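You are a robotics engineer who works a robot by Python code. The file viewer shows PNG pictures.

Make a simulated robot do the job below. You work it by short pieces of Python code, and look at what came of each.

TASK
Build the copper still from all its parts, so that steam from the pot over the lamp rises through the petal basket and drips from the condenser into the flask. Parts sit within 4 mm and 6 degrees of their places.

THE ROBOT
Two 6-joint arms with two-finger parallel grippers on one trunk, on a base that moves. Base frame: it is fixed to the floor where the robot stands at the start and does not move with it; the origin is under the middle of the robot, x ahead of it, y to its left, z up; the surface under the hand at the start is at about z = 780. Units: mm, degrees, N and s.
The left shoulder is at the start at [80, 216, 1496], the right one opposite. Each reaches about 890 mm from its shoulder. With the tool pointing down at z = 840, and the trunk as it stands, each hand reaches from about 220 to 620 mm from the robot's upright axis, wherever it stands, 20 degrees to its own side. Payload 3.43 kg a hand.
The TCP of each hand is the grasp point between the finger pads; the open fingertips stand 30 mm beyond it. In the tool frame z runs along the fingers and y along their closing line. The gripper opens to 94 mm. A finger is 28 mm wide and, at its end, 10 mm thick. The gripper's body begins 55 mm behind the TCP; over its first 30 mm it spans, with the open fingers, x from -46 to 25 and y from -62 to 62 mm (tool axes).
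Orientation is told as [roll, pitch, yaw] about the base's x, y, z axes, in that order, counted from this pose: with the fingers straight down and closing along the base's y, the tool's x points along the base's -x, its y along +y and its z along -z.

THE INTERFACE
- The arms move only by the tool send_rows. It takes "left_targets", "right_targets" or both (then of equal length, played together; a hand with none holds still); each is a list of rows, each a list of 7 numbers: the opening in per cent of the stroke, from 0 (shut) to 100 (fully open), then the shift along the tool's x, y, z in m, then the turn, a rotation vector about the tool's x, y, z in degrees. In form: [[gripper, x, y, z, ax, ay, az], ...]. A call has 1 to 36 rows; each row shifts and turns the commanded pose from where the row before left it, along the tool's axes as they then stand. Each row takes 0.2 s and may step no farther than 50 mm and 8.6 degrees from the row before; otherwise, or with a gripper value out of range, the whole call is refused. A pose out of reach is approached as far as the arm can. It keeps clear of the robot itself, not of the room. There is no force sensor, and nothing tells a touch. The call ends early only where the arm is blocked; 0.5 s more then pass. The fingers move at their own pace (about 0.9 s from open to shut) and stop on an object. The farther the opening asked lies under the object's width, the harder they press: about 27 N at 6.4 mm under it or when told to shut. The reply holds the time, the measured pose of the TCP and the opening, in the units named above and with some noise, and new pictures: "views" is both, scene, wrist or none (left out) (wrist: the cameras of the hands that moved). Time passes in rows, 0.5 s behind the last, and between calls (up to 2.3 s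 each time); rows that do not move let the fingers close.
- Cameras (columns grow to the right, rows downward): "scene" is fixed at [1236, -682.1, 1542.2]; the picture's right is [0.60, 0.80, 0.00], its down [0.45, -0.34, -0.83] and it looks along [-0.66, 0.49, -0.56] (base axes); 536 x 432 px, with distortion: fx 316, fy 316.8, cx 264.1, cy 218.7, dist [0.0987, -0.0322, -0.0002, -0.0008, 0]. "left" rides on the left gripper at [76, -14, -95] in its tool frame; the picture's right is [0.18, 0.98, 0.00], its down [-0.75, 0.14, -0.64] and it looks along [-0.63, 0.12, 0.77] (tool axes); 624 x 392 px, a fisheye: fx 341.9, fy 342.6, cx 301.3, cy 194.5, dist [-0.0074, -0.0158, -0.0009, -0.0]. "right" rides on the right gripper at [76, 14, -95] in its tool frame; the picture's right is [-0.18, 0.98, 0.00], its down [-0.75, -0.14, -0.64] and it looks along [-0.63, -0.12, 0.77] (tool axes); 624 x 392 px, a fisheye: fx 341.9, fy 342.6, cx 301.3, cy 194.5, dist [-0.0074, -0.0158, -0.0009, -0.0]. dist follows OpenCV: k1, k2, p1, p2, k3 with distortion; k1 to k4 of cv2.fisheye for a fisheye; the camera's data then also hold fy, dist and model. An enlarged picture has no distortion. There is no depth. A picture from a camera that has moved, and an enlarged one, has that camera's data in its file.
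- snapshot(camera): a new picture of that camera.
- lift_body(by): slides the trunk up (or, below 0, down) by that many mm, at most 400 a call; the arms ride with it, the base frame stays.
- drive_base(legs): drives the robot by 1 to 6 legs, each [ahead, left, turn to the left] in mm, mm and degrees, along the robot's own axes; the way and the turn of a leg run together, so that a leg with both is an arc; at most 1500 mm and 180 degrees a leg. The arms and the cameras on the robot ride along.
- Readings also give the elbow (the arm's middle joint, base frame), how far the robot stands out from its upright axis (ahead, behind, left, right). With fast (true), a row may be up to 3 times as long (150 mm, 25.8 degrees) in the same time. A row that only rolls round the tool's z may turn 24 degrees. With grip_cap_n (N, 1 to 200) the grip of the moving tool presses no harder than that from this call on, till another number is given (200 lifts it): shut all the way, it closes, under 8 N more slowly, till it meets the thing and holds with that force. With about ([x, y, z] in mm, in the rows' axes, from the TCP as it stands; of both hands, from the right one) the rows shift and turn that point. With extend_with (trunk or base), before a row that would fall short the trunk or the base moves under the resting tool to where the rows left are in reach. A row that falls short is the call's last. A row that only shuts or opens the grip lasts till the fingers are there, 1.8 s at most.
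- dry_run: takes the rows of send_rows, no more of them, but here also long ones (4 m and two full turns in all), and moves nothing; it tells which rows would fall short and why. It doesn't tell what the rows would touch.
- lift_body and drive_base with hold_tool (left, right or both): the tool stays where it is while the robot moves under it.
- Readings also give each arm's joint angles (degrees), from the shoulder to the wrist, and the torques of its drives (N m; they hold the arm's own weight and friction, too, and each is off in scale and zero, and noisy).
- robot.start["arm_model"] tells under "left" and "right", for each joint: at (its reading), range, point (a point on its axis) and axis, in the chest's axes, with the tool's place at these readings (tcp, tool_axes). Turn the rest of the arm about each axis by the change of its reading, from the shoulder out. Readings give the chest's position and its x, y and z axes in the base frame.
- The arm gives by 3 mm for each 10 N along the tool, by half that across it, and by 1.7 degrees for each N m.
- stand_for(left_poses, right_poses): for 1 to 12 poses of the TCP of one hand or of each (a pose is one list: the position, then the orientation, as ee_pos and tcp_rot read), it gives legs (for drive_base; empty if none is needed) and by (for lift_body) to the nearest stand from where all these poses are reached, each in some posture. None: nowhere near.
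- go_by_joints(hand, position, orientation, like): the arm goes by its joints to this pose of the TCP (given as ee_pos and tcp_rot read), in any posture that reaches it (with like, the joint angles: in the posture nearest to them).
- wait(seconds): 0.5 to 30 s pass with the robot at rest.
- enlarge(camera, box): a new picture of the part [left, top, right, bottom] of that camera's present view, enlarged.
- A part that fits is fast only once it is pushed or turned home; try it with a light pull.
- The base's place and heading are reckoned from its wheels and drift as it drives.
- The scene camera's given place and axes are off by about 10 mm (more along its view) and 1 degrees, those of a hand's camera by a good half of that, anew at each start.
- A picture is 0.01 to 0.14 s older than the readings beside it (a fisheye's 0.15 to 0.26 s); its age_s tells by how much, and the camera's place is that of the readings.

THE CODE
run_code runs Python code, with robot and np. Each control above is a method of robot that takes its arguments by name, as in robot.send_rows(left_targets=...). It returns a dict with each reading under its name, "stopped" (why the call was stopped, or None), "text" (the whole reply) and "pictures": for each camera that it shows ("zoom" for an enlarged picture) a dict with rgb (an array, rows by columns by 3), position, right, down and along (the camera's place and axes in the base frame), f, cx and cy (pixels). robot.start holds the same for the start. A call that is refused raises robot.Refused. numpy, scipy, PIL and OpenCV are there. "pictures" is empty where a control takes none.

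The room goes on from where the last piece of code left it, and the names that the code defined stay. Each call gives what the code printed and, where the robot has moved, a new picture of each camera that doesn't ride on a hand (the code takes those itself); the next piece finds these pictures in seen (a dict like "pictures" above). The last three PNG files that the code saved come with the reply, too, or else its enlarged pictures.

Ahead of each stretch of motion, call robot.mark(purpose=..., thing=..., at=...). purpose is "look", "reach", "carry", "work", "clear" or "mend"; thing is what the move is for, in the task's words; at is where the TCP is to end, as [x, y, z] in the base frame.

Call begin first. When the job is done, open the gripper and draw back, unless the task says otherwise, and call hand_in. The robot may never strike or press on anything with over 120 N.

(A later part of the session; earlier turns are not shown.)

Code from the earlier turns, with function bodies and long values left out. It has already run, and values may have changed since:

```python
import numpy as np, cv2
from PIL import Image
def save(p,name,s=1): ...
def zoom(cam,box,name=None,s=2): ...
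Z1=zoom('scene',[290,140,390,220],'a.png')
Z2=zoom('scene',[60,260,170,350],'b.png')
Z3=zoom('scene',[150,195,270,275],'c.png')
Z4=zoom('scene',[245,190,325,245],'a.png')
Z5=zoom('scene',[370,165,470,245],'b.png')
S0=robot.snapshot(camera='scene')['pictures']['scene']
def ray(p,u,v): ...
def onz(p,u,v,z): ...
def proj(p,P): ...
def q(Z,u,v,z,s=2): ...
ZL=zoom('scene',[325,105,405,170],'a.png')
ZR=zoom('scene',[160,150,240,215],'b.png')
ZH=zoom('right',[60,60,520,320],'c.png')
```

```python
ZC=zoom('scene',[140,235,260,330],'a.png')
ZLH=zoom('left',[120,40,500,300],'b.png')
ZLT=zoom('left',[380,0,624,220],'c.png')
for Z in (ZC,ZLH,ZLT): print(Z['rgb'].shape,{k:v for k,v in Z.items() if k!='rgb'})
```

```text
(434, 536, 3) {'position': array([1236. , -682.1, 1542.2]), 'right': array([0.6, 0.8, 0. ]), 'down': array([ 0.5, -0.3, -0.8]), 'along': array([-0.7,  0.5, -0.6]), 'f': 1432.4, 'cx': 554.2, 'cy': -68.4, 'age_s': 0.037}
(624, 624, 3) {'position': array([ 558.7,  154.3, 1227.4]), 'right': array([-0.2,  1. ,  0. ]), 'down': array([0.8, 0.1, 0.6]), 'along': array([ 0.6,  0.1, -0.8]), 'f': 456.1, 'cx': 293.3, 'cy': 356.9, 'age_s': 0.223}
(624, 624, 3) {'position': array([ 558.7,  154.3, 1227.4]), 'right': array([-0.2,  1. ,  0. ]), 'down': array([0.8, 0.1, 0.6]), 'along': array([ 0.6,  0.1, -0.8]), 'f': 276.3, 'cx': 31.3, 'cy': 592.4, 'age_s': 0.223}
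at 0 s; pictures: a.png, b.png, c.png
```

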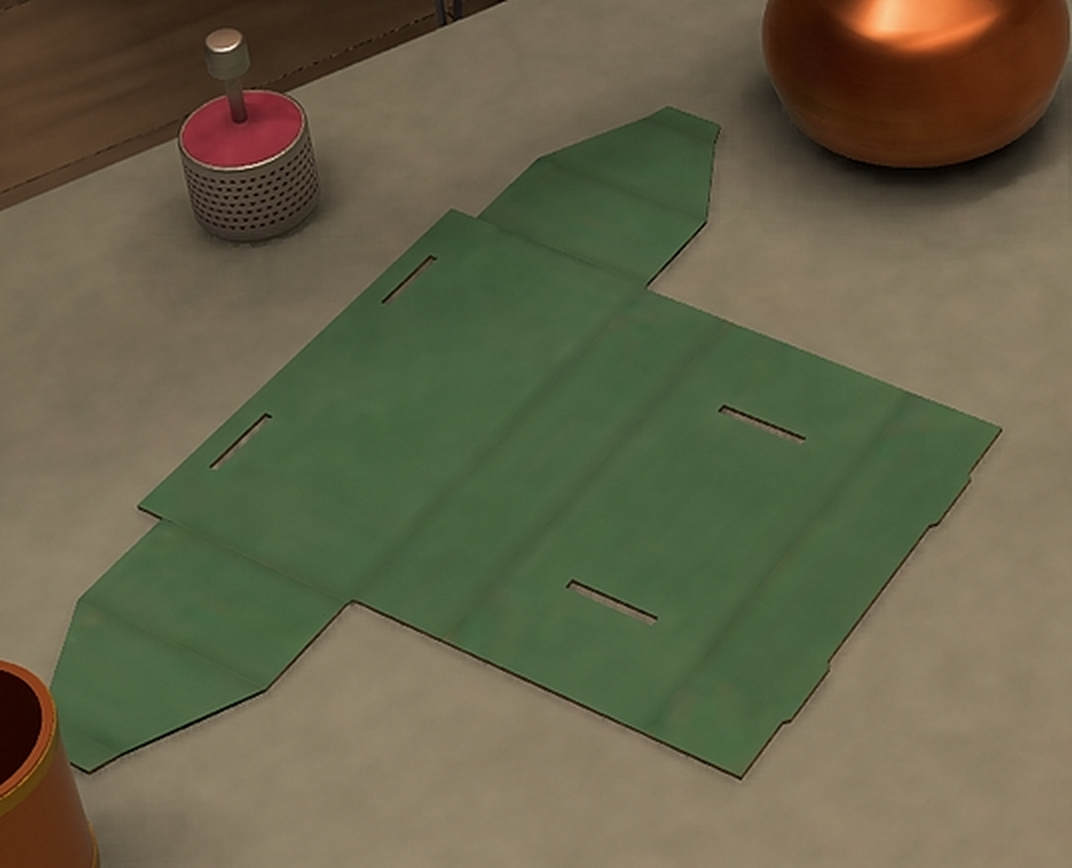

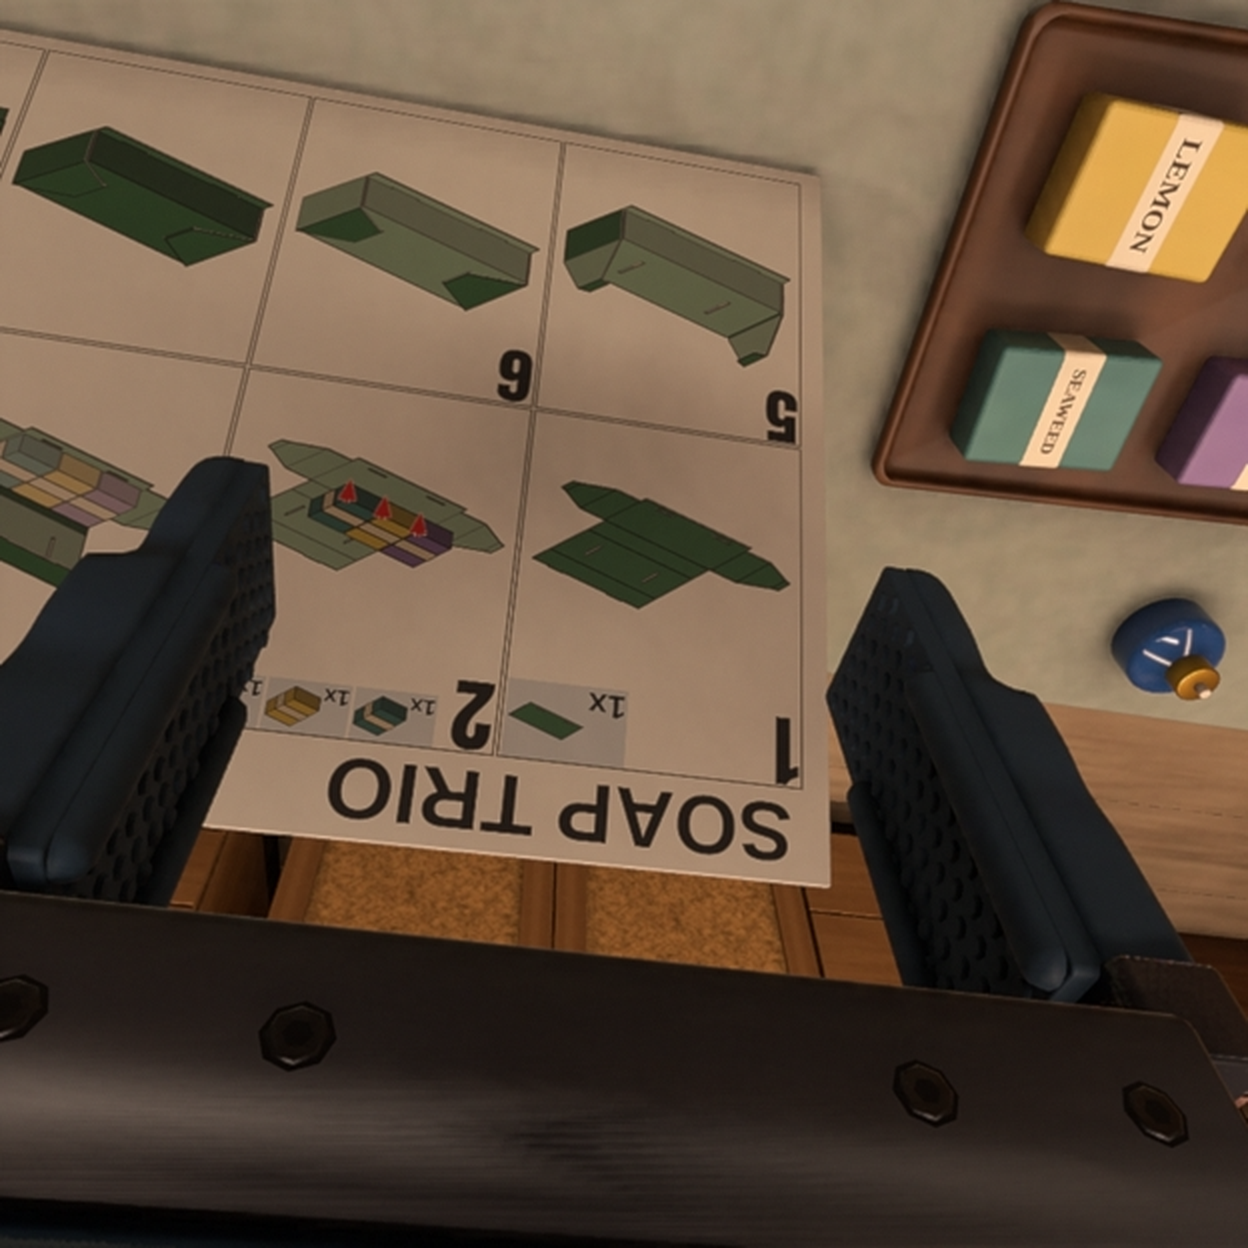

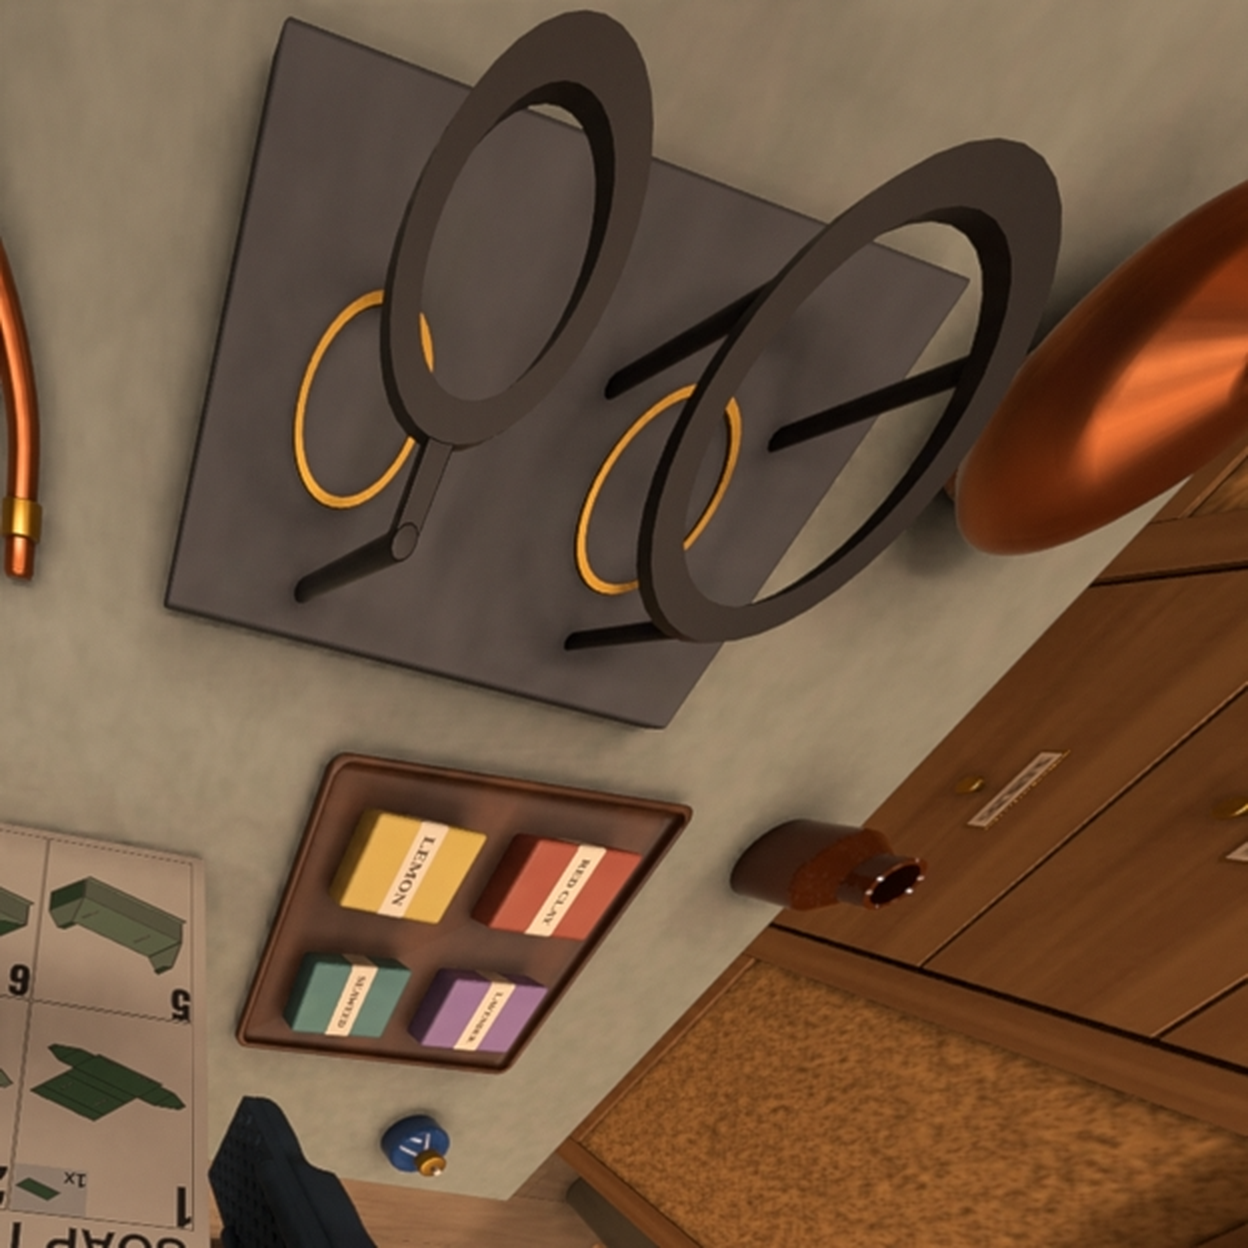

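```python
from scipy.optimize import least_squares
from scipy.spatial.transform import Rotation as Rot
R0M=np.diag([-1.,1,-1])
def RPY(r): return Rot.from_euler('xyz',r,degrees=True).as_matrix()@R0M
def toRPY(R): return Rot.from_matrix(R@R0M).as_euler('xyz',degrees=True)
def corr(p,d):
    A=np.stack([p['right'],p['down'],p['along']],1).astype(float)
    U,_,Vt=np.linalg.svd(A); A=U@Vt
    q=dict(p); q['position']=np.array(p['position'])+A@d[3:6]
    B=A@Rot.from_rotvec(np.radians(d[:3])).as_matrix()
    q['right'],q['down'],q['along']=B.T
    return q
def px(u,v,s=2): return np.array([(u+.5)/s-.5,(v+.5)/s-.5])
st=robot.start
TL=(np.array(st['left_ee_pos']),RPY(st['left_tcp_rot'])); TR=(np.array(st['right_ee_pos']),RPY(st['right_tcp_rot']))
OBS=[] # cam, pic, name, px, sigma(px)
def add(cam,p,d,s=2,sig=1.0):
    for k,v in d.items(): OBS.append((cam,p,k,px(*v,s),sig))
add('scene',ZC,dict(cA=(451,208),cB=(538,158),cC=(667,106),cD=(720,127),cE=(707,220),cF=(647,286),cG=(1002,428),cH=(741,775),cI=(138,506),cJ=(78,600),knob=(224,40)))
add('right',ZH,dict(cA=(501,299),cB=(596,261),cC=(743,239),cD=(776,295),cE=(710,419),cF=(636,472),cG=(795,665),cH=(575,775),cI=(246,519),cJ=(221,574),knob=(195,238)),sig=.7)
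add('scene',Z1,dict(p1=(96,641),p2=(357,796),p3=(839,560),p4=(560,443),post=(481,471)),sig=1.5)
add('left',ZLT,dict(p1=(289,18),p2=(168,604),p3=(664,727),p4=(970,280),post=(404,541),fl=(896,882),tc=(510,1198)))
add('scene',Z5,dict(wick=(761,499),fl=(321,105),bd=(374,175),tc=(1068,556)),sig=1.5)
add('left',ZLH,dict(wick=(1205,692),bd=(830,886)))
# fingers: (cam,pic,toolpose,opening,sx,sy,outer,px)
FOBS=[]
def addf(cam,p,T,op,l,s=2,sig=1.2):
    for sx,sy,o,u,v in l: FOBS.append((cam,p,T,op,sx,sy,o,px(u,v,s),sig))
addf('scene',ZL,TL,94,[(1,1,0,487,664),(-1,1,0,573,699),(-1,-1,0,325,795)])
addf('scene',ZR,TR,94,[(1,1,0,698,649),(-1,1,0,751,695),(-1,-1,0,406,818)])
addf('right',ZH,TR,94,[(1,-1,0,381,502),(-1,-1,0,437,612),(1,1,0,900,411),(-1,1,0,897,545)])
addf('left',ZLH,TL,94,[(1,-1,0,268,464),(-1,-1,0,275,618),(1,1,0,887,568),(-1,1,0,828,693)])
def tri(obs):
    A=np.zeros((3,3));b=np.zeros(3)
    for p,uv in obs:
        o,d=ray(p,*uv); M=np.eye(3)-np.outer(d,d); A+=M;b+=M@o
    return np.linalg.solve(A,b)
CAL={k:np.zeros(6) for k in ('scene','left','right')}
def bundle(verbose=True):
    names=sorted({o[2] for o in OBS})
    P0=[tri([(corr(o[1],CAL[o[0]]),o[3]) for o in OBS if o[2]==n]) for n in names]
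    x0=np.concatenate([CAL['scene'],CAL['left'],CAL['right'],[12,30,0,780,794],np.ravel(P0)])
    def res(x,det=False):
        c=dict(scene=x[:6],left=x[6:12],right=x[12:18]); w,tz,dy,zt,zp=x[18:23]
        P=dict(zip(names,x[23:].reshape(-1,3))); r=[];lab=[]
        for cam,p,n,uv,sg in OBS:
            r+=list((proj(corr(p,c[cam]),P[n])[0]-uv)/sg); lab.append((cam,n))
        for cam,p,T,op,sx,sy,o,uv,sg in FOBS:
            X=T[0]+T[1]@np.array([sx*w,sy*(op/2+dy+o),tz])
            r+=list((proj(corr(p,c[cam]),X)[0]-uv)/sg); lab.append((cam,'f',sx,sy))
        if det: return lab,np.array(r).reshape(-1,2),P
        r+=list(x[:3]/1.0)+list(x[3:6]/np.array([8,8,14]))
        for k in (6,12): r+=list(x[k:k+3]/.6)+list(x[k+3:k+6]/5)
        r+=[(w-12)/2,(tz-30)/.7,dy/.5,(zt-780)/4]
        for n in names:
            if n[0]=='c' and len(n)==2: r.append((P[n][2]-zt-1)/.3)
            if n=='tc': r.append((P[n][2]-zt)/1.)
            if n in('p1','p2','p3','p4'): r.append((P[n][2]-zp)/.3)
        return np.array(r)
    s=least_squares(res,x0,loss='soft_l1',f_scale=2)
    x=s.x; CAL.update(scene=x[:6],left=x[6:12],right=x[12:18])
    lab,r,P=res(x,True)
    sd=np.sqrt(np.diag(np.linalg.inv(s.jac.T@s.jac)))
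    if verbose:
        with np.printoptions(precision=2):
            print(CAL,x[18:23]); print('sd',sd[:23]); print([(l,rr.round(1).tolist()) for l,rr in zip(lab,r) if np.abs(rr).max()>1.3],'rms',r.std())
        for n in names: print(n,P[n])
    return P
PT=bundle()
```

```text
{'scene': array([-0.07,  1.1 ,  0.06,  0.46,  1.05, -5.45]), 'left': array([-0.85,  0.2 ,  0.19,  1.66, -2.46, -1.37]), 'right': array([-0.33,  0.35, -0.09,  5.31, -0.05,  6.31])} [ 13.63  29.91   1.09 779.92 799.77]
sd [0.2  0.18 0.05 3.64 3.77 1.25 0.24 0.23 0.18 0.7  0.8  1.   0.28 0.15
 0.17 0.51 0.89 0.92 0.18 0.68 0.23 1.28 1.89]
[(('scene', 'p4'), [4.2, -2.5])] rms 0.6058871532155023
bd [ 767.1  274.1 1044.2]
cA [ 398.5 -360.3  781. ]
cB [ 391.8 -318.1  781. ]
cC [ 394.6 -259.2  781. ]
cD [ 417.9 -248.1  780.9]
cE [ 465.5 -282.6  780.9]
cF [ 485.2 -321.4  781. ]
cG [ 627.6 -254.7  780.8]
cH [ 702.1 -411.3  780.9]
cI [ 475.2 -521.2  780.9]
cJ [ 504.  -553.7  780.9]
fl [541.5 664.4 859.9]
knob [ 348.3 -420.8  863.3]
p1 [354.2 203.5 799.8]
p2 [503.2 205.4 799.8]
p3 [497.7 513.  799.8]
p4 [348.7 510.1 799.7]
post [485.7 273.2 915.3]
tc [868.  716.2 779.3]
wick [808.9 554.7 836.8]
at 0 s; pictures: none, as the robot has not moved
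```

```python
OBS[:]=[o for o in OBS if o[2]!='p4']
PT=bundle(False)
ZRa=zoom('right',[0,110,130,250],'a.png')
ZRb=zoom('right',[490,0,624,120],'b.png')
ZLb=zoom('left',[500,0,624,110],'c.png')
for Z in (ZRa,ZRb,ZLb): print(Z['f'],Z['cx'],Z['cy'])
```

```text
833.4 1082.1 366.0
329.1 -81.9 705.6
336.1 -96.9 720.5
at 0 s; pictures: a.png, b.png, c.png
```

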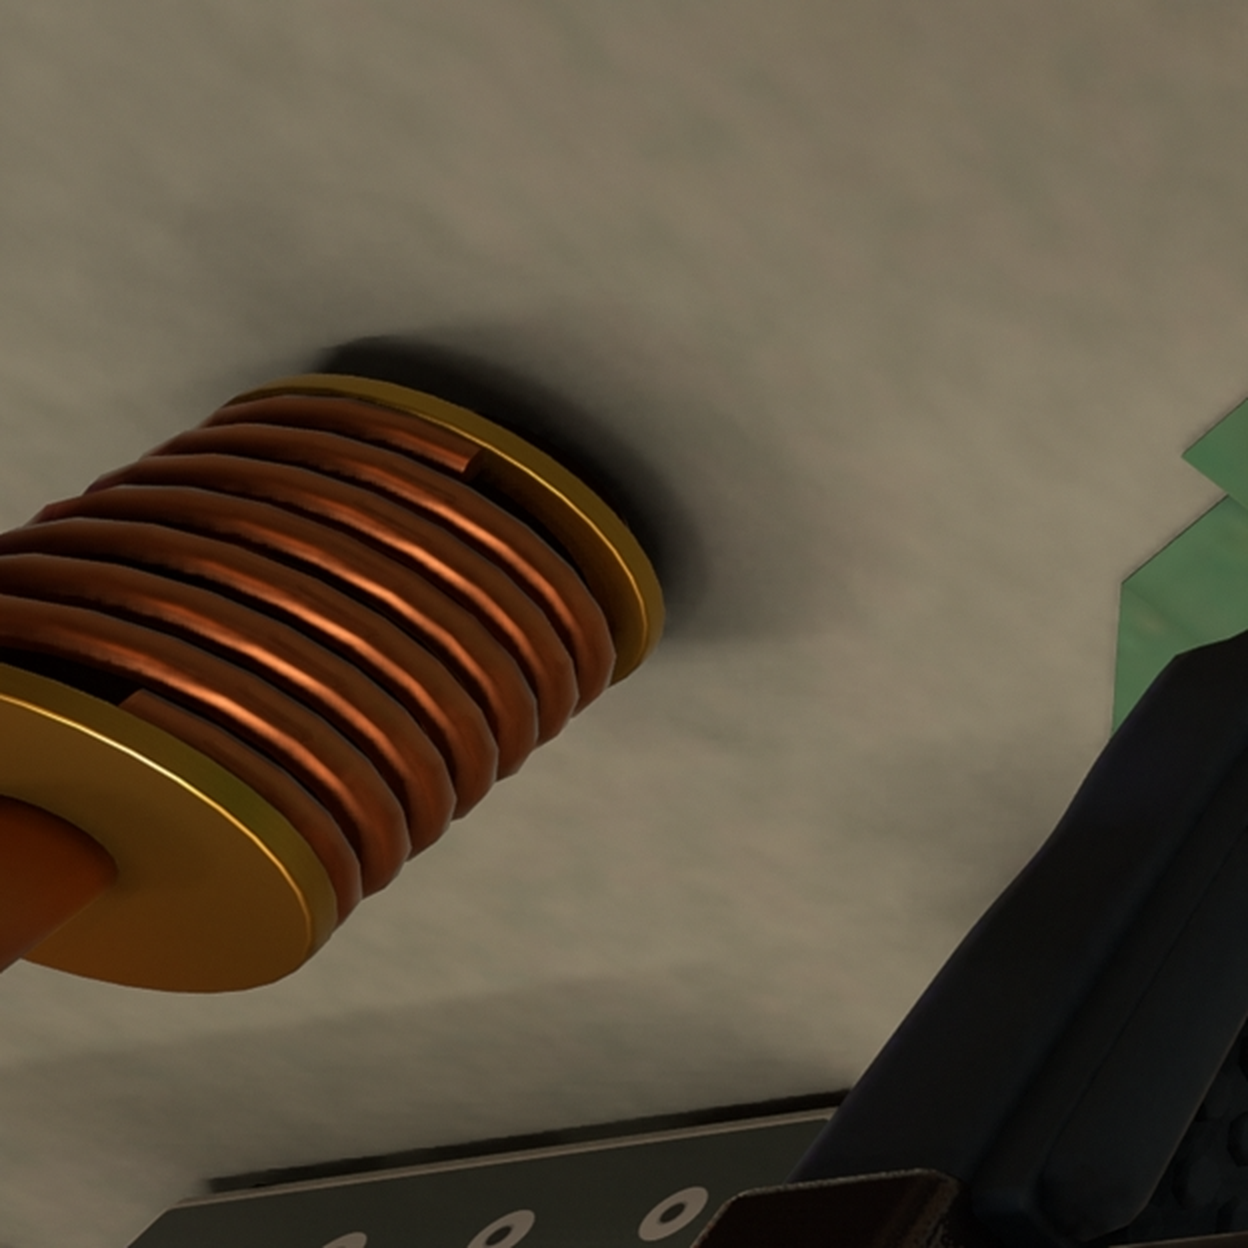

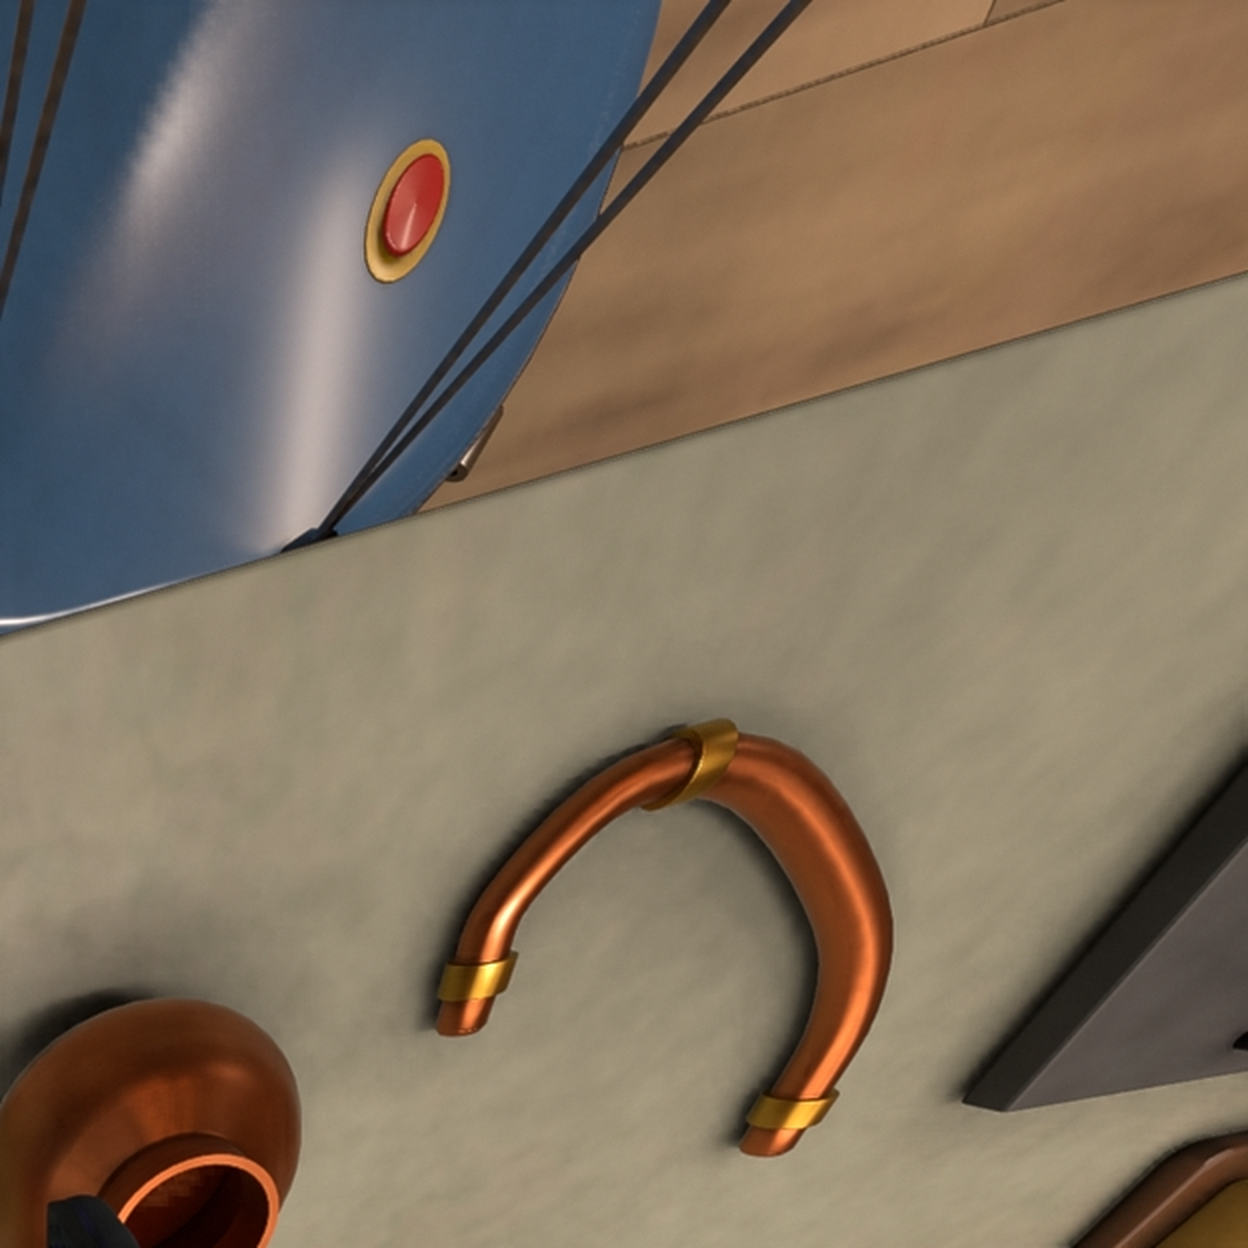

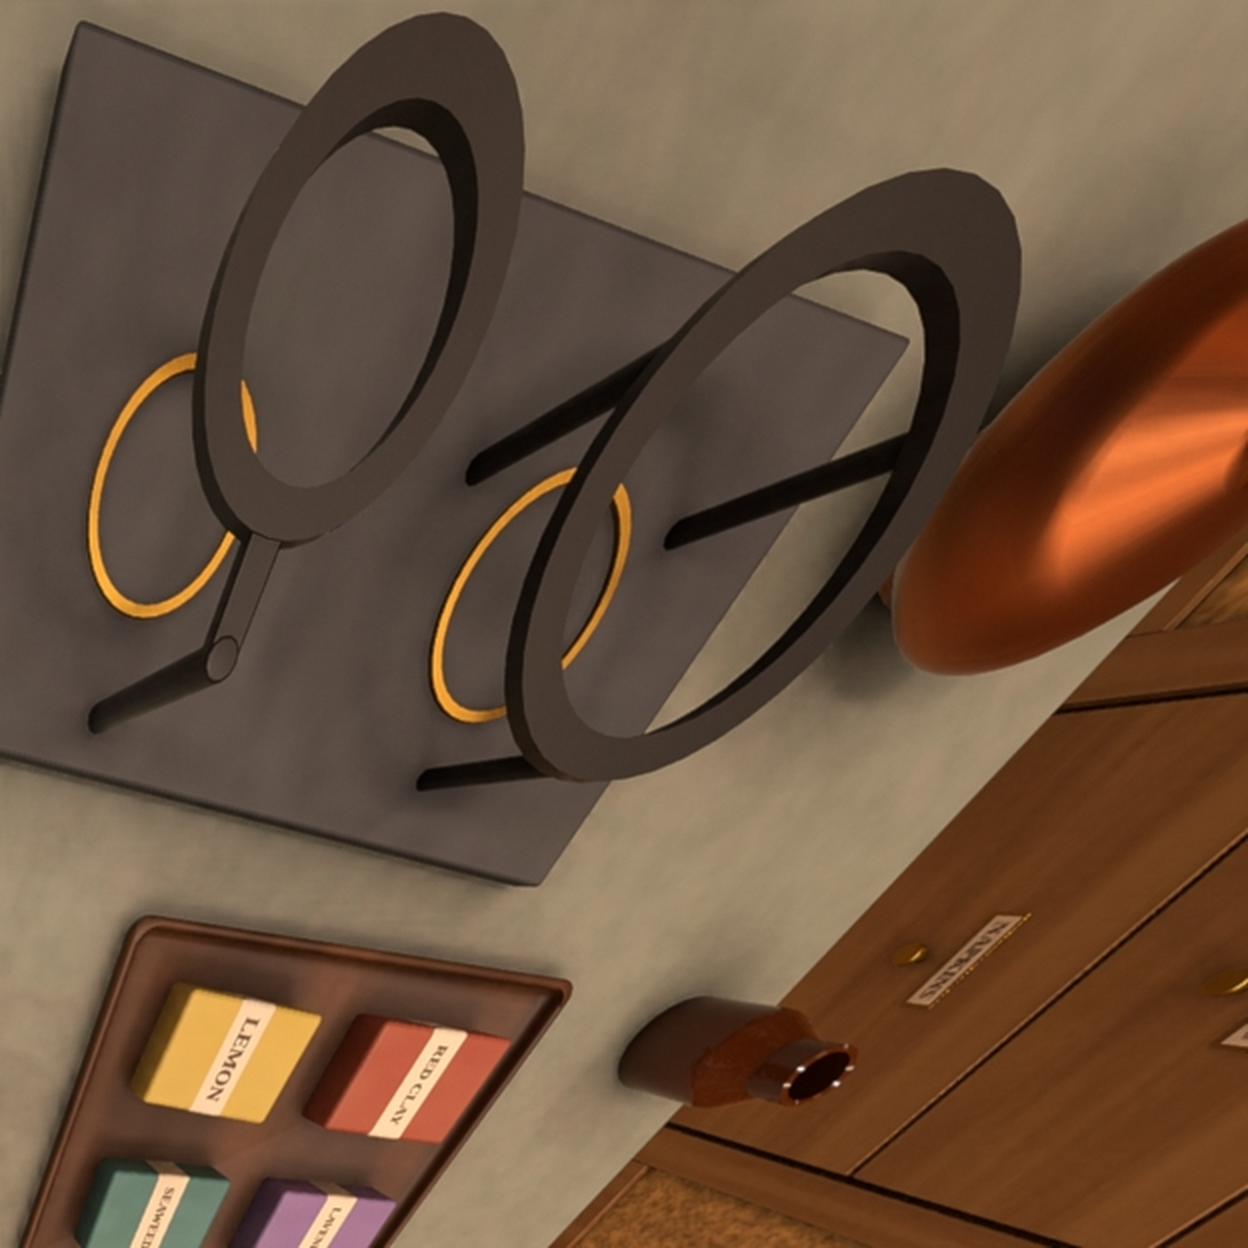

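```python
from scipy.ndimage import map_coordinates, gaussian_filter
def C(cam,p): return corr(p,CAL[cam])
def circ(c,n=72,a0=0,a1=360):
    a=np.radians(np.linspace(a0,a1,n,endpoint=(a1-a0)<360))
    return np.stack([c[0]+c[3]*np.cos(a),c[1]+c[3]*np.sin(a),c[2]+0*a],1)
def cres(p,c,uvs):
    # signed px distance of points from projected circle
    Q=proj(p,circ(c,360)); out=[]
    T=np.roll(Q,-1,0)-np.roll(Q,1,0); T/=np.linalg.norm(T,axis=1)[:,None]+1e-12
    uvs=np.atleast_2d(uvs); i=np.argmin(((uvs[:,None]-Q[None])**2).sum(2),1)
    d=uvs-Q[i]; return d[:,0]*T[i,1]-d[:,1]*T[i,0]
def fitc(views,c0,fix={}):
    c0=np.array(c0,float)
    for k,v in fix.items(): c0[k]=v
    fr=[i for i in range(4) if i not in fix]
    def f(x):
        c=c0.copy();c[fr]=x
        return np.concatenate([cres(p,c,uv) for p,uv in views])
    s=least_squares(f,c0[fr],loss='soft_l1',f_scale=.7); c=c0.copy();c[fr]=s.x
    return c,float(np.median(np.abs(s.fun)))
def pts(l,s=2): return np.array([px(u,v,s) for u,v in l])
def snap(p,c,rng=3,n=90,a0=0,a1=360,minmag=3):
    X=circ(c,n,a0,a1); Q=proj(p,X); Q2=proj(p,circ(c,n,a0+.5,a1+.5)); T=Q2-Q; T/=np.linalg.norm(T,axis=1)[:,None]; N=np.stack([T[:,1],-T[:,0]],1)
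    im=gaussian_filter(p['rgb'].astype(float),(.7,.7,0)); s=np.arange(-rng-.5,rng+.51,.25); out=[]
    H,W=im.shape[:2]
    for q_,nn in zip(Q,N):
        if not(4<q_[0]<W-4 and 4<q_[1]<H-4): continue
        L=q_[None]+s[:,None]*nn[None]
        v=np.stack([map_coordinates(im[...,k],[L[:,1],L[:,0]],order=1) for k in range(3)],1)
        g=np.linalg.norm(v[4:]-v[:-4],axis=1); i=np.argmax(g)
        if g[i]>minmag and 0<i<len(g)-1: out.append(q_+s[i+2]*nn)
    return np.array(out)
def overlay(p,items,name,s=2,crop=None,gain=1.0):
    im=np.clip(p['rgb'].astype(float)*gain,0,255).astype(np.uint8)
    im=np.array(Image.fromarray(im).resize((int(im.shape[1]*s),int(im.shape[0]*s)),Image.LANCZOS))
    cols=[(0,255,0),(0,255,255),(255,255,0),(255,0,255),(255,255,255),(255,80,80)]
    for i,it in enumerate(items):
        it=np.array(it,float)
        X=circ(it,72) if it.shape==(4,) else np.atleast_2d(it)
        for u in (proj(p,X)+.5)*s-.5:
            if np.all(np.abs(u)<1e4): cv2.circle(im,(int(round(u[0])),int(round(u[1]))),1 if len(X)>5 else 2,cols[i%6],-1)
    if crop: im=im[crop[1]:crop[3],crop[0]:crop[2]]
    Image.fromarray(im).save(name)
z1=C('scene',Z1); lb=C('left',ZLb)
G={}
G['tri_o']=fitc([(z1,pts([(481,370),(613,317),(747,393),(520,331),(710,347)])),(lb,pts([(945,168),(1021,260),(610,779),(850,200),(900,575),(750,718)]))],[422,430,895,55])
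G['tri_i']=fitc([(z1,pts([(503,372),(613,331),(724,390),(613,420)])),(lb,pts([(885,251),(960,330),(562,680),(615,738),(700,382),(860,577)]))],[422,430,895,45])
G['con_o']=fitc([(z1,pts([(283,410),(370,375),(459,420)])),(lb,pts([(443,12),(524,150),(290,541),(305,105),(440,395)]))],[426,273,915,35])
G['con_i']=fitc([(z1,pts([(306,410),(370,389),(436,420),(370,444)])),(lb,pts([(420,98),(479,200),(300,488),(244,385)]))],[426,273,915,25])
G['fr']=fitc([(z1,pts([(268,655),(340,619),(412,660),(340,694)])),(lb,pts([(88,520),(145,618),(185,354),(256,430)]))],[426,273,801,30])
G['lr']=fitc([(z1,pts([(510,540),(584,508),(660,550),(584,582)])),(lb,pts([(431,665),(480,722),(631,525),(560,473)]))],[422,430,801,30])
for k,v in G.items(): print(k,v)
overlay(z1,[v[0] for v in G.values()],'a.png',gain=1.5); overlay(lb,[v[0] for v in G.values()],'b.png')
```

```text
tri_o (array([423.5, 432.3, 882.3,  56.3]), 0.7847551157640386)
tri_i (array([425.4, 429. , 885.7,  45.3]), 0.7493496369810451)
con_o (array([427.1, 273.4, 914.6,  35.1]), 0.43504453782431607)
con_i (array([426.3, 274.8, 912.7,  26.3]), 0.5272282796763861)
fr (array([426.5, 273.8, 801.8,  29.9]), 0.18794605943528986)
lr (array([424.2, 430. , 801.5,  32.9]), 0.4376269181317431)
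at 0 s; pictures: a.png, b.png
```

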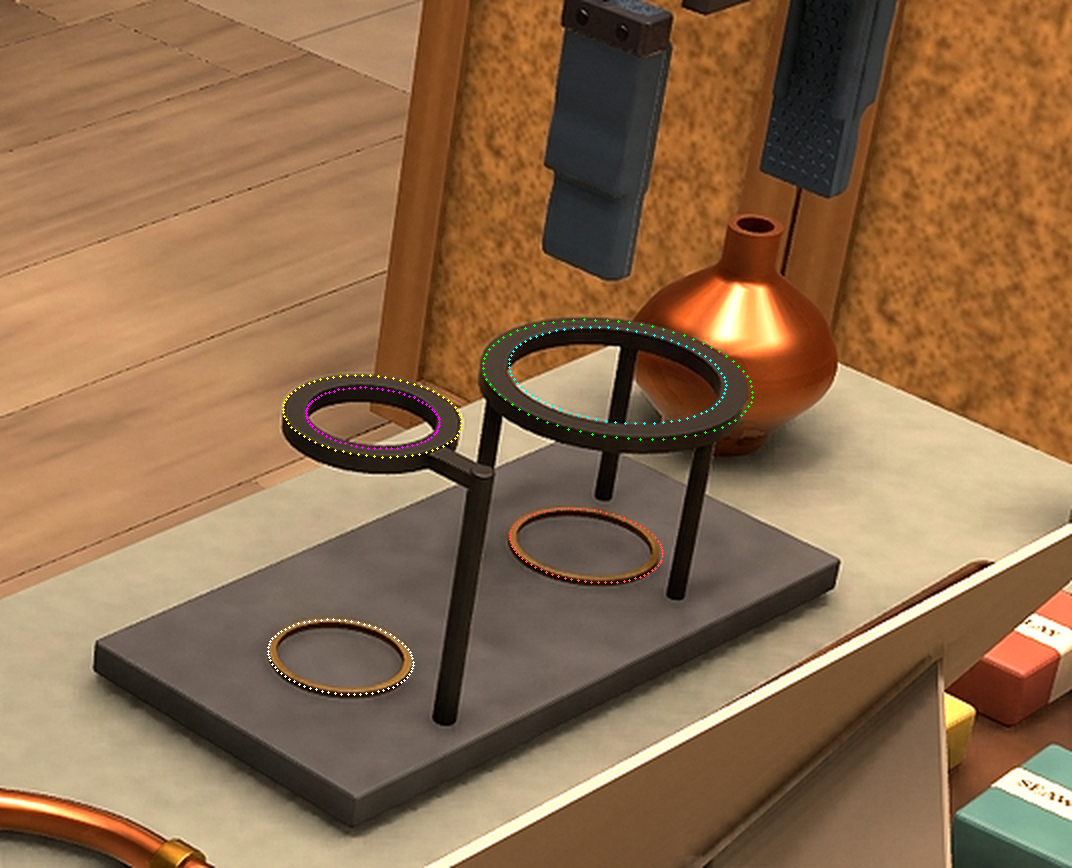

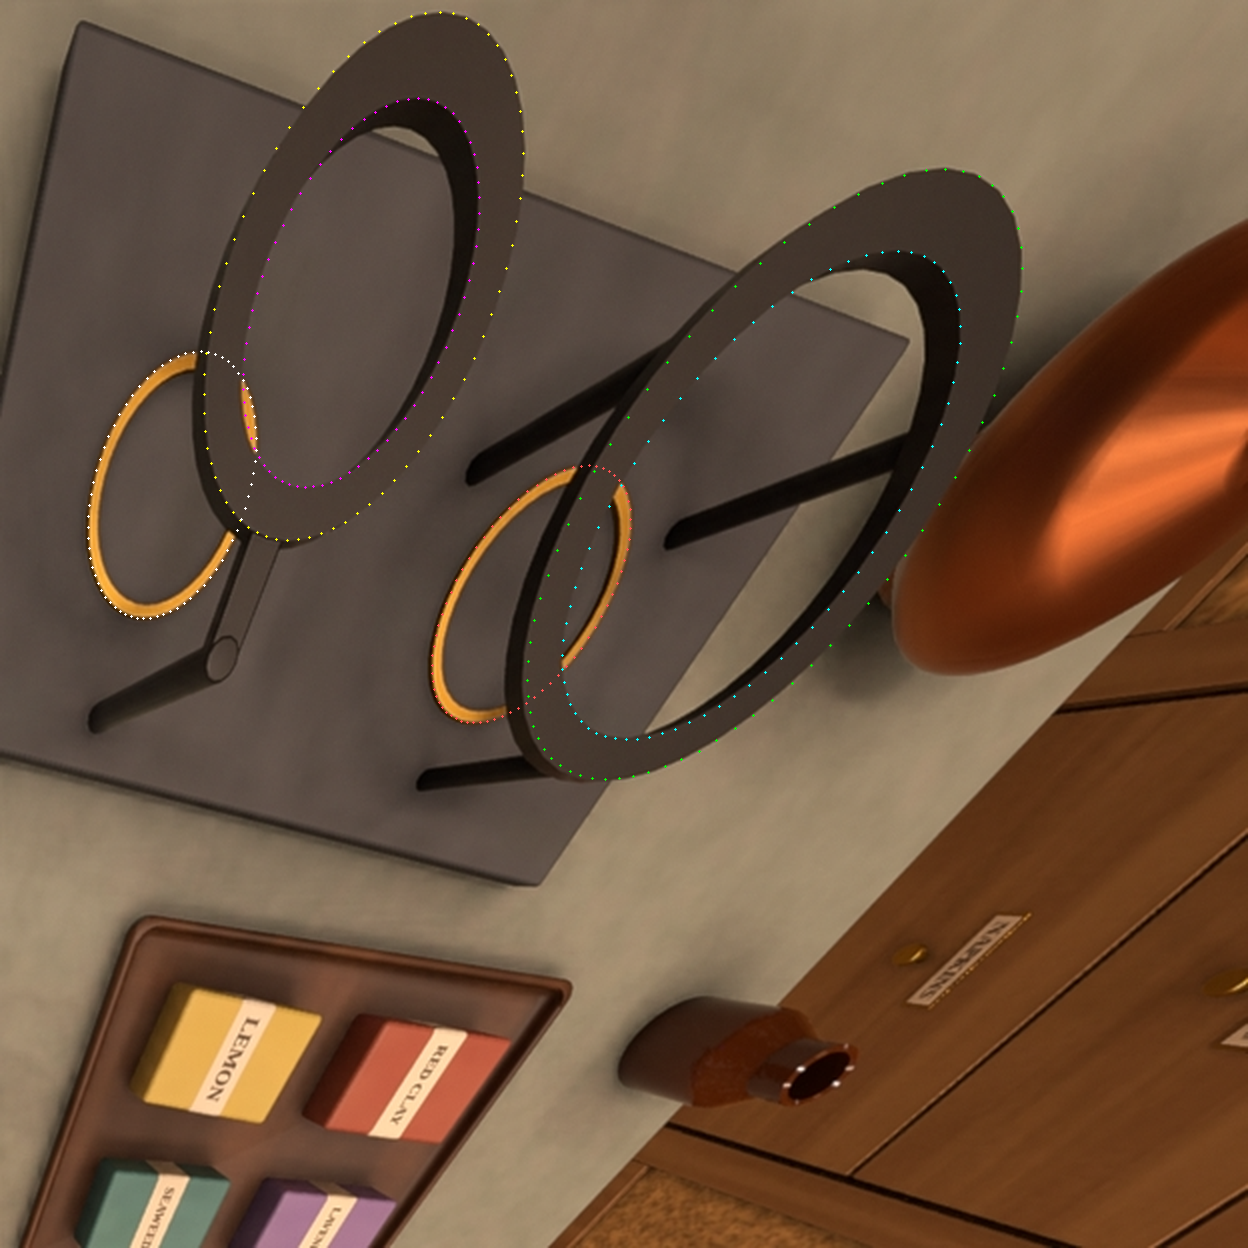

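```python
z2=C('scene',Z2);z3=C('scene',Z3);z4=C('scene',Z4);z5=C('scene',Z5);zh=C('right',ZH);ra=C('right',ZRa);rb=C('right',ZRb);lh=C('left',ZLH)
def show(k): print(k,G[k][0],round(G[k][1],2))
G['pot_o']=fitc([(z3,pts([(752,333),(823,290),(895,328),(823,372)])),(zh,pts([(1085,358),(1152,420),(1085,508),(985,417)]))],[455,-175,880,27]);show('pot_o')
G['pot_i']=fitc([(z3,pts([(758,333),(823,294),(889,329),(823,368)])),(zh,pts([(1085,364),(1143,420),(1080,503),(987,428)]))],[455,-175,880,24]);show('pot_i')
G['bas']=fitc([(z3,pts([(91,556),(156,513),(221,546),(156,592)])),(zh,pts([(182,180),(235,122),(336,225),(290,290)]))],[348,-421,820,24]);show('bas')
G['con_top']=fitc([(z2,pts([(135,295),(350,154),(440,220),(240,360),(370,313)])),(ra,pts([(100,742),(200,795),(306,900),(210,993),(22,960)]))],[465,-680,880,42]);show('con_top')
G['con_bot']=fitc([(z2,pts([(232,522),(330,579),(440,548),(519,440)])),(ra,pts([(330,374),(450,402),(570,470),(664,610),(240,395)]))],[465,-680,790,42]);show('con_bot')
cx,cy=G['con_top'][0][:2]
G['con_so']=fitc([(z2,pts([(197,163),(262,120),(296,140),(232,183)]))],[cx,cy,920,12],{0:cx});show('con_so')
G['con_si']=fitc([(z2,pts([(211,160),(255,131),(281,145),(237,173)]))],[cx,cy,920,8],{0:cx});show('con_si')
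for z in (850,860,870):
    a=fitc([(z2,pts([(583,585),(730,471),(815,530),(670,651)]))],[610,-615,z,30],{2:z})
    b=fitc([(z2,pts([(595,585),(727,479),(801,530),(670,638)]))],[610,-615,z,27],{2:z})
    print('col',a,b)
for z in (780,784): print('colbot',fitc([(z2,pts([(690,810),(745,823),(800,806),(840,770)]))],[610,-615,z,27],{2:z}))
for z in (790,795): print('colband',fitc([(z2,pts([(637,745),(670,795),(730,811),(800,787),(850,735),(862,690)]))],[610,-615,z,27],{2:z}))
G['lampb']=fitc([(z5,pts([(642,603),(680,646),(745,660),(795,638)]))],[809,555,782,27],{0:809});show('lampb')
G['lampc']=fitc([(z5,pts([(720,515),(754,499),(788,520),(754,535)]))],[809,555,830,12],{0:809});show('lampc')
G['flt']=fitc([(z5,pts([(290,104),(322,92),(353,107),(320,119)]))],[541.5,664,860,12],{0:541.5});show('flt')
G['flb']=fitc([(z5,pts([(265,283),(300,286),(334,272)])),(lb,pts([(618,1070),(640,1025),(630,1089)]))],[541.5,664,782,24],{0:541.5});show('flb')
for z in (890,900,910): print('headtop',fitc([(z1,pts([(728,224),(756,214),(784,226),(756,237)]))],[370,590,z,12],{2:z}),fitc([(z1,pts([(738,224),(756,217),(774,226),(756,233)]))],[370,590,z,8],{2:z}))
print('pipe ends',tri([(z4,px(302,556)),(rb,px(457,1030))]),tri([(z4,px(867,497)),(rb,px(763,1150))]),'collar',tri([(z4,px(272,405)),(rb,px(692,762))]))
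overlay(z2,[G[k][0] for k in ('con_top','con_bot','con_so','con_si')],'a.png')
```

```text
pot_o [ 452.5 -171.2  879.7   28.6] 0.11
pot_i [ 452.1 -170.9  879.3   26. ] 0.35
bas [ 349.1 -420.9  819.4   24.7] 0.1
con_top [ 460.1 -676.1  889.2   39.3] 0.33
con_bot [ 459.1 -676.8  795.3   39.9] 0.31
con_so [ 460.1 -676.   929.3   12.5] 0.1
con_si [ 460.1 -676.2  929.1    8.7] 0.4
col (array([ 599.7, -615.5,  850. ,   30. ]), 0.010565703230010253) (array([ 598.8, -615.5,  850. ,   26.6]), 0.10147539843857625)
col (array([ 608.9, -616.4,  860. ,   29.5]), 0.010565703202400831) (array([ 608.1, -616.5,  860. ,   26.2]), 0.10147540332382003)
col (array([ 618.1, -617.4,  870. ,   29.1]), 0.010565703135391678) (array([ 617.3, -617.4,  870. ,   25.8]), 0.10147540146086793)
colbot (array([ 610.1, -616.3,  780. ,   25.2]), 0.11738449224397815)
colbot (array([ 613.4, -616.7,  784. ,   25. ]), 0.11738449038670307)
colband (array([ 607.2, -616.9,  790. ,   30.1]), 0.35226024434167785)
colband (array([ 611.4, -617.3,  795. ,   29.9]), 0.3522601966142249)
lampb [809.  555.4 780.7  27. ] 0.36
lampc [809.  551.8 829.9  12.5] 0.48
flt [541.5 663.9 859.7  13.6] 0.16
flb [541.5 663.5 782.6  24. ] 0.46
headtop (array([368.6, 591.4, 890. ,  12.8]), 0.10018441487114818) (array([368.2, 591.8, 890. ,   8.3]), 0.2618130345887959)
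headtop (array([367. , 585.2, 900. ,  23.1]), 2.1710245844061697) (array([367.2, 586.4, 900. ,  21.5]), 1.6699231145221527)
headtop (array([395.2, 552.6, 910. ,  12.4]), 0.10018439925846999) (array([359.4, 587.9, 910. ,  50.4]), 1.8756823504368194)
pipe ends [427.7 -35.3 791.5] [506.6 125.  790.7] collar [355.7   9.  790.5]
at 0 s; pictures: a.png
```

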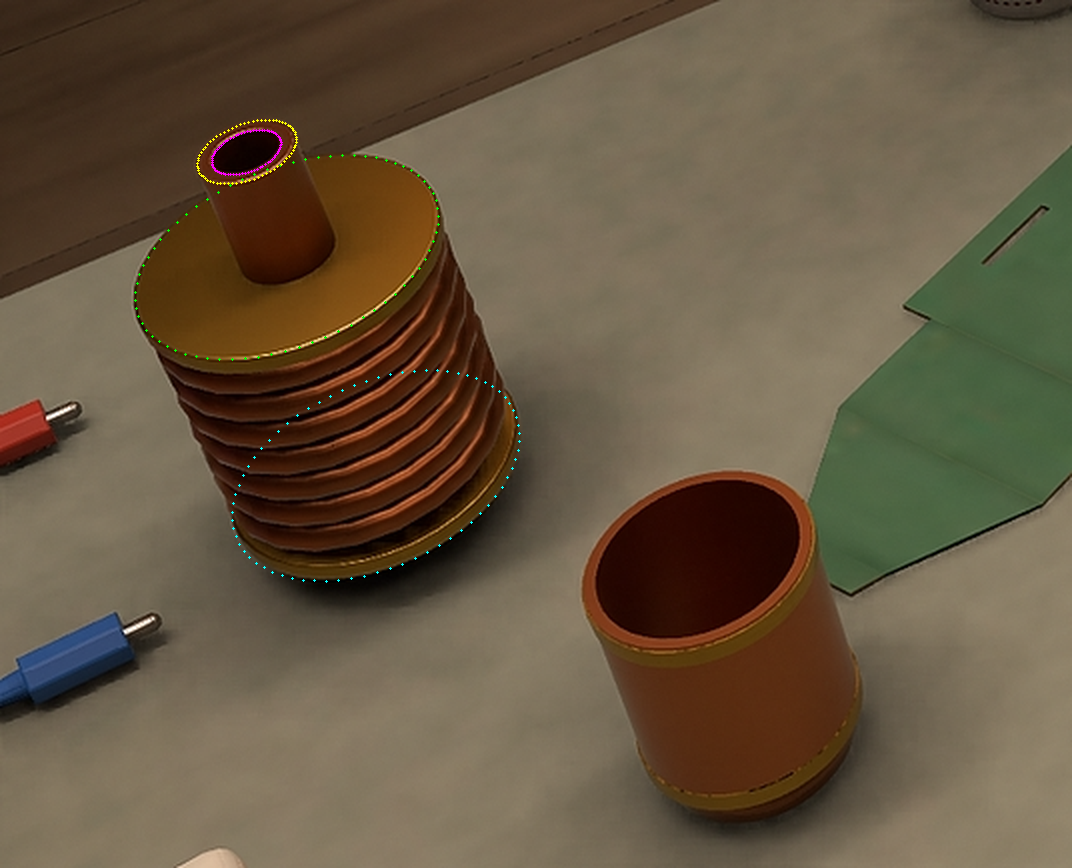

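```python
AM=robot.start['arm_model']
JI=[0,1,3,4,5,6]
def fk(h,q,chest,full=False):
    m=AM[h]; R=np.eye(3); t=np.zeros(3); P=[]
    for i in range(7):
        p=np.array(m['point'][i]); P.append(R@p+t)
        if i==2: continue
        a=np.array(m['axis'][i]); a=a/np.linalg.norm(a)
        Ri=Rot.from_rotvec(a*np.radians(q[i]-m['at'][i])).as_matrix()
        t=t+R@(p-Ri@p); R=R@Ri
    T=np.array(m['tool_axes']).T; U,_,Vt=np.linalg.svd(T); T=U@Vt
    pos=R@np.array(m['tcp'])+t+chest
    if full: return pos,R@T,np.array(P)+chest
    return pos,R@T
def ik_all(h,pos,R,chest):
    # analytic (spherical wrist), returns both wrist postures
    sgn=1 if h=='left' else -1
    S=np.array([79.6,215.7*sgn,0.2])+chest; W=pos-R[:,2]*205.0; d=W-S
    az=np.arctan2(d[1],d[0]); r=np.hypot(d[0],d[1]); D=np.linalg.norm(d); a,b=364.4,319.6
    if D>a+b-.05 or D<60: return []
    el=np.arctan2(d[2],r)-np.arccos((a*a+D*D-b*b)/(2*a*D))
    E=np.array([a*np.cos(el),a*np.sin(el)]); fe=np.arctan2(d[2]-E[1],r-E[0])
    m=AM[h]; P=np.array(m['point'])
    u0=P[3]-P[1]; f0=P[5]-P[3]; azi=np.arctan2(f0[1],f0[0]); dirr=np.array([np.cos(azi),np.sin(azi),0])
    el0=np.arctan2(u0[2],u0@dirr); fe0=np.arctan2(f0[2],f0@dirr)
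    q1=m['at'][0]+sgn*np.degrees(az-azi); q2=m['at'][1]+np.degrees(el-el0); q4=m['at'][3]+np.degrees((fe-el)-(fe0-el0))
    F=np.array([np.cos(fe)*np.cos(az),np.cos(fe)*np.sin(az),np.sin(fe)]); Y=np.array([np.sin(az),-np.cos(az),0]); Uv=np.cross(Y,F)
    z=R[:,2]; out=[]
    for s in (-1,1):
        b6=s*np.arccos(np.clip(z@F,-1,1))
        u=(z-F*(z@F))*s; u/=np.linalg.norm(u)+1e-12
        ph=np.arctan2(np.cross(Uv,u)@F,Uv@u)   # roll about +F
        s5=np.sign(np.array(m['axis'][4])@f0)
        q=[q1,q2,0,q4,s5*np.degrees(ph),np.degrees(b6),0]
        _,Rq=fk(h,q,chest)
        ang=np.degrees(np.arctan2(np.cross(Rq[:,0],R[:,0])@z,Rq[:,0]@R[:,0]))
        s7=np.sign(np.array(m['axis'][6])@np.array(m['tool_axes'][2]))
        q[6]=s7*ang; out.append(np.array(q))
    return out
def margin(h,q):
    rg=np.array(AM[h]['range']); mm=np.minimum(q-rg[:,0],rg[:,1]-q); mm[2]=999; return mm.min()
def ik(h,pos,R,chest,qp):
    s=ik_all(h,pos,R,chest)
    if not s: return None
    for q in s:
        for k in (4,6): q[k]=qp[k]+(q[k]-qp[k]+180)%360-180
    return min(s,key=lambda q:np.abs(q-qp).sum())
def ori(az,tilt,roll=0):
    return Rot.from_euler('z',az,degrees=True).as_matrix()@Rot.from_euler('y',-tilt,degrees=True).as_matrix()@R0M@Rot.from_euler('z',roll,degrees=True).as_matrix()
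ch0=np.array([0,0,1496.])
print(ik_all('left',*TL,ch0),ik_all('right',*TR,ch0))
rng=np.random.default_rng(0)
for h in ('left','right'):
    q=np.array([20,30,0,80,50,-60,70.]); print(ik_all(h,*fk(h,q,ch0),ch0))
def test(h,name,P,R,ch,off=0):
    s=ik_all(h,np.array(P,float)-R[:,2]*off,R,np.array(ch,float))
    print(name,[(q.round(0).astype(int).tolist(),int(margin(h,q))) for q in s])
ch=[50,170,1320]
test('left','lamp',[809,555,824],ori(14,24),ch,22)
test('left','lamp up',[809,555,930],ori(14,24),ch,22)
test('left','lamp over',[424,430,945],ori(8,24),ch,22)
test('left','lamp place',[424,430,844],ori(8,24),ch,22)
for az in (-10,75): test('left','flask',[541,664,812],ori(az,55,180),ch,15)
for az in (-40,-20,0,20): test('left','flask pl %d'%az,[426,274,832],ori(az,55,180),ch,15)
test('right','pot',[452,-171,872],ori(-20,15),ch,22)
test('right','pot pl',[424,430,1000],ori(58,15),ch,22)
test('right','bas',[349,-421,857],ori(-60,45),ch,22)
test('right','bas pl',[610,-616,950],ori(-50,45),ch,22)
test('right','col',[610,-616,835],ori(-50,45),ch,10)
test('right','col pl',[424,430,1050],ori(58,45),ch,10)
test('right','con',[460,-676,910],ori(-62,40),ch,10)
test('right','con pl',[426,274,1050],ori(47,40),ch,10)
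print(robot.snapshot(camera='scene').keys())
```

```text
[array([  -4.8,   38.6,    0. ,   76.3,    0. , -108.3,    4.9]), array([  -4.8,   38.6,    0. ,   76.3, -180. ,  108.3, -175.1])] [array([  14. ,   -2.8,    0. ,  114.1,   -0. , -104.6,  -14.1]), array([ 14. ,  -2.8,   0. , 114.1, 180. , 104.6, 165.9])]
[array([ 20. ,  30. ,   0. ,  80. ,  53.3, -55.9,  68.2]), array([  20. ,   30. ,    0. ,   80. , -126.7,   55.9, -111.8])]
[array([ 20. ,  30. ,   0. ,  80. ,  53.3, -55.9,  68.2]), array([  20. ,   30. ,    0. ,   80. , -126.7,   55.9, -111.8])]
lamp [([14, 49, 0, 33, 0, -52, 0], 31), ([14, 49, 0, 33, 180, 52, -180], -15)]
lamp up [([14, 47, 0, 56, 0, -73, 0], 42), ([14, 47, 0, 56, 180, 73, -180], -15)]
lamp over [([9, -14, 0, 147, 0, -103, -1], 0), ([9, -14, 0, 147, -180, 103, 179], -15)]
lamp place [([9, -22, 0, 134, 0, -81, -1], 13), ([9, -22, 0, 134, -180, 81, 179], -15)]
flask [([53, 5, 0, 87, 53, -65, 107], 49), ([53, 5, 0, 87, -127, 65, -73], 37)]
flask [([16, 4, 0, 89, -52, -63, -110], 52), ([16, 4, 0, 89, 128, 63, 70], 36)]
flask pl -40 [([2, -32, 0, 122, 47, -48, 121], 24), ([2, -32, 0, 122, -133, 48, -59], 24)]
flask pl -20 [([-22, -35, 0, 124, -3, -27, -177], -4), ([-22, -35, 0, 124, 177, 27, 3], -13)]
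flask pl 0 [([-44, -31, 0, 122, -48, -50, -119], 24), ([-44, -31, 0, 122, 132, 50, 61], 24)]
flask pl 20 [([-54, -23, 0, 117, -54, -75, -103], 30), ([-54, -23, 0, 117, 126, 75, 77], 30)]
pot [([21, -6, 0, 128, 0, -100, -1], 14), ([21, -6, 0, 128, -180, 100, 179], -15)]
pot pl [([-58, 34, 0, 96, 0, -109, 0], 6), ([-58, 34, 0, 96, 180, 109, -180], -15)]
bas [([59, -12, 0, 119, 0, -56, 1], 27), ([59, -12, 0, 119, 180, 56, -179], -15)]
bas pl [([50, 41, 0, 62, 0, -52, 0], 57), ([50, 41, 0, 62, 180, 52, -180], -15)]
col [([50, 50, 0, 24, 0, -22, 0], 21), ([50, 50, 0, 24, 180, 22, -180], -15)]
col pl [([-58, 21, 0, 116, 0, -85, 0], 29), ([-58, 21, 0, 116, 180, 85, -180], -15)]
con [([62, 38, 0, 61, 0, -53, 0], 44), ([62, 38, 0, 61, -180, 53, 180], -15)]
con pl [([-47, 9, 0, 138, 0, -100, 0], 9), ([-47, 9, 0, 138, 180, 100, -180], -15)]
dict_keys(['stopped', 'text', 'taken', 'pictures'])
at 0 s; pictures: none, as the robot has not moved
```

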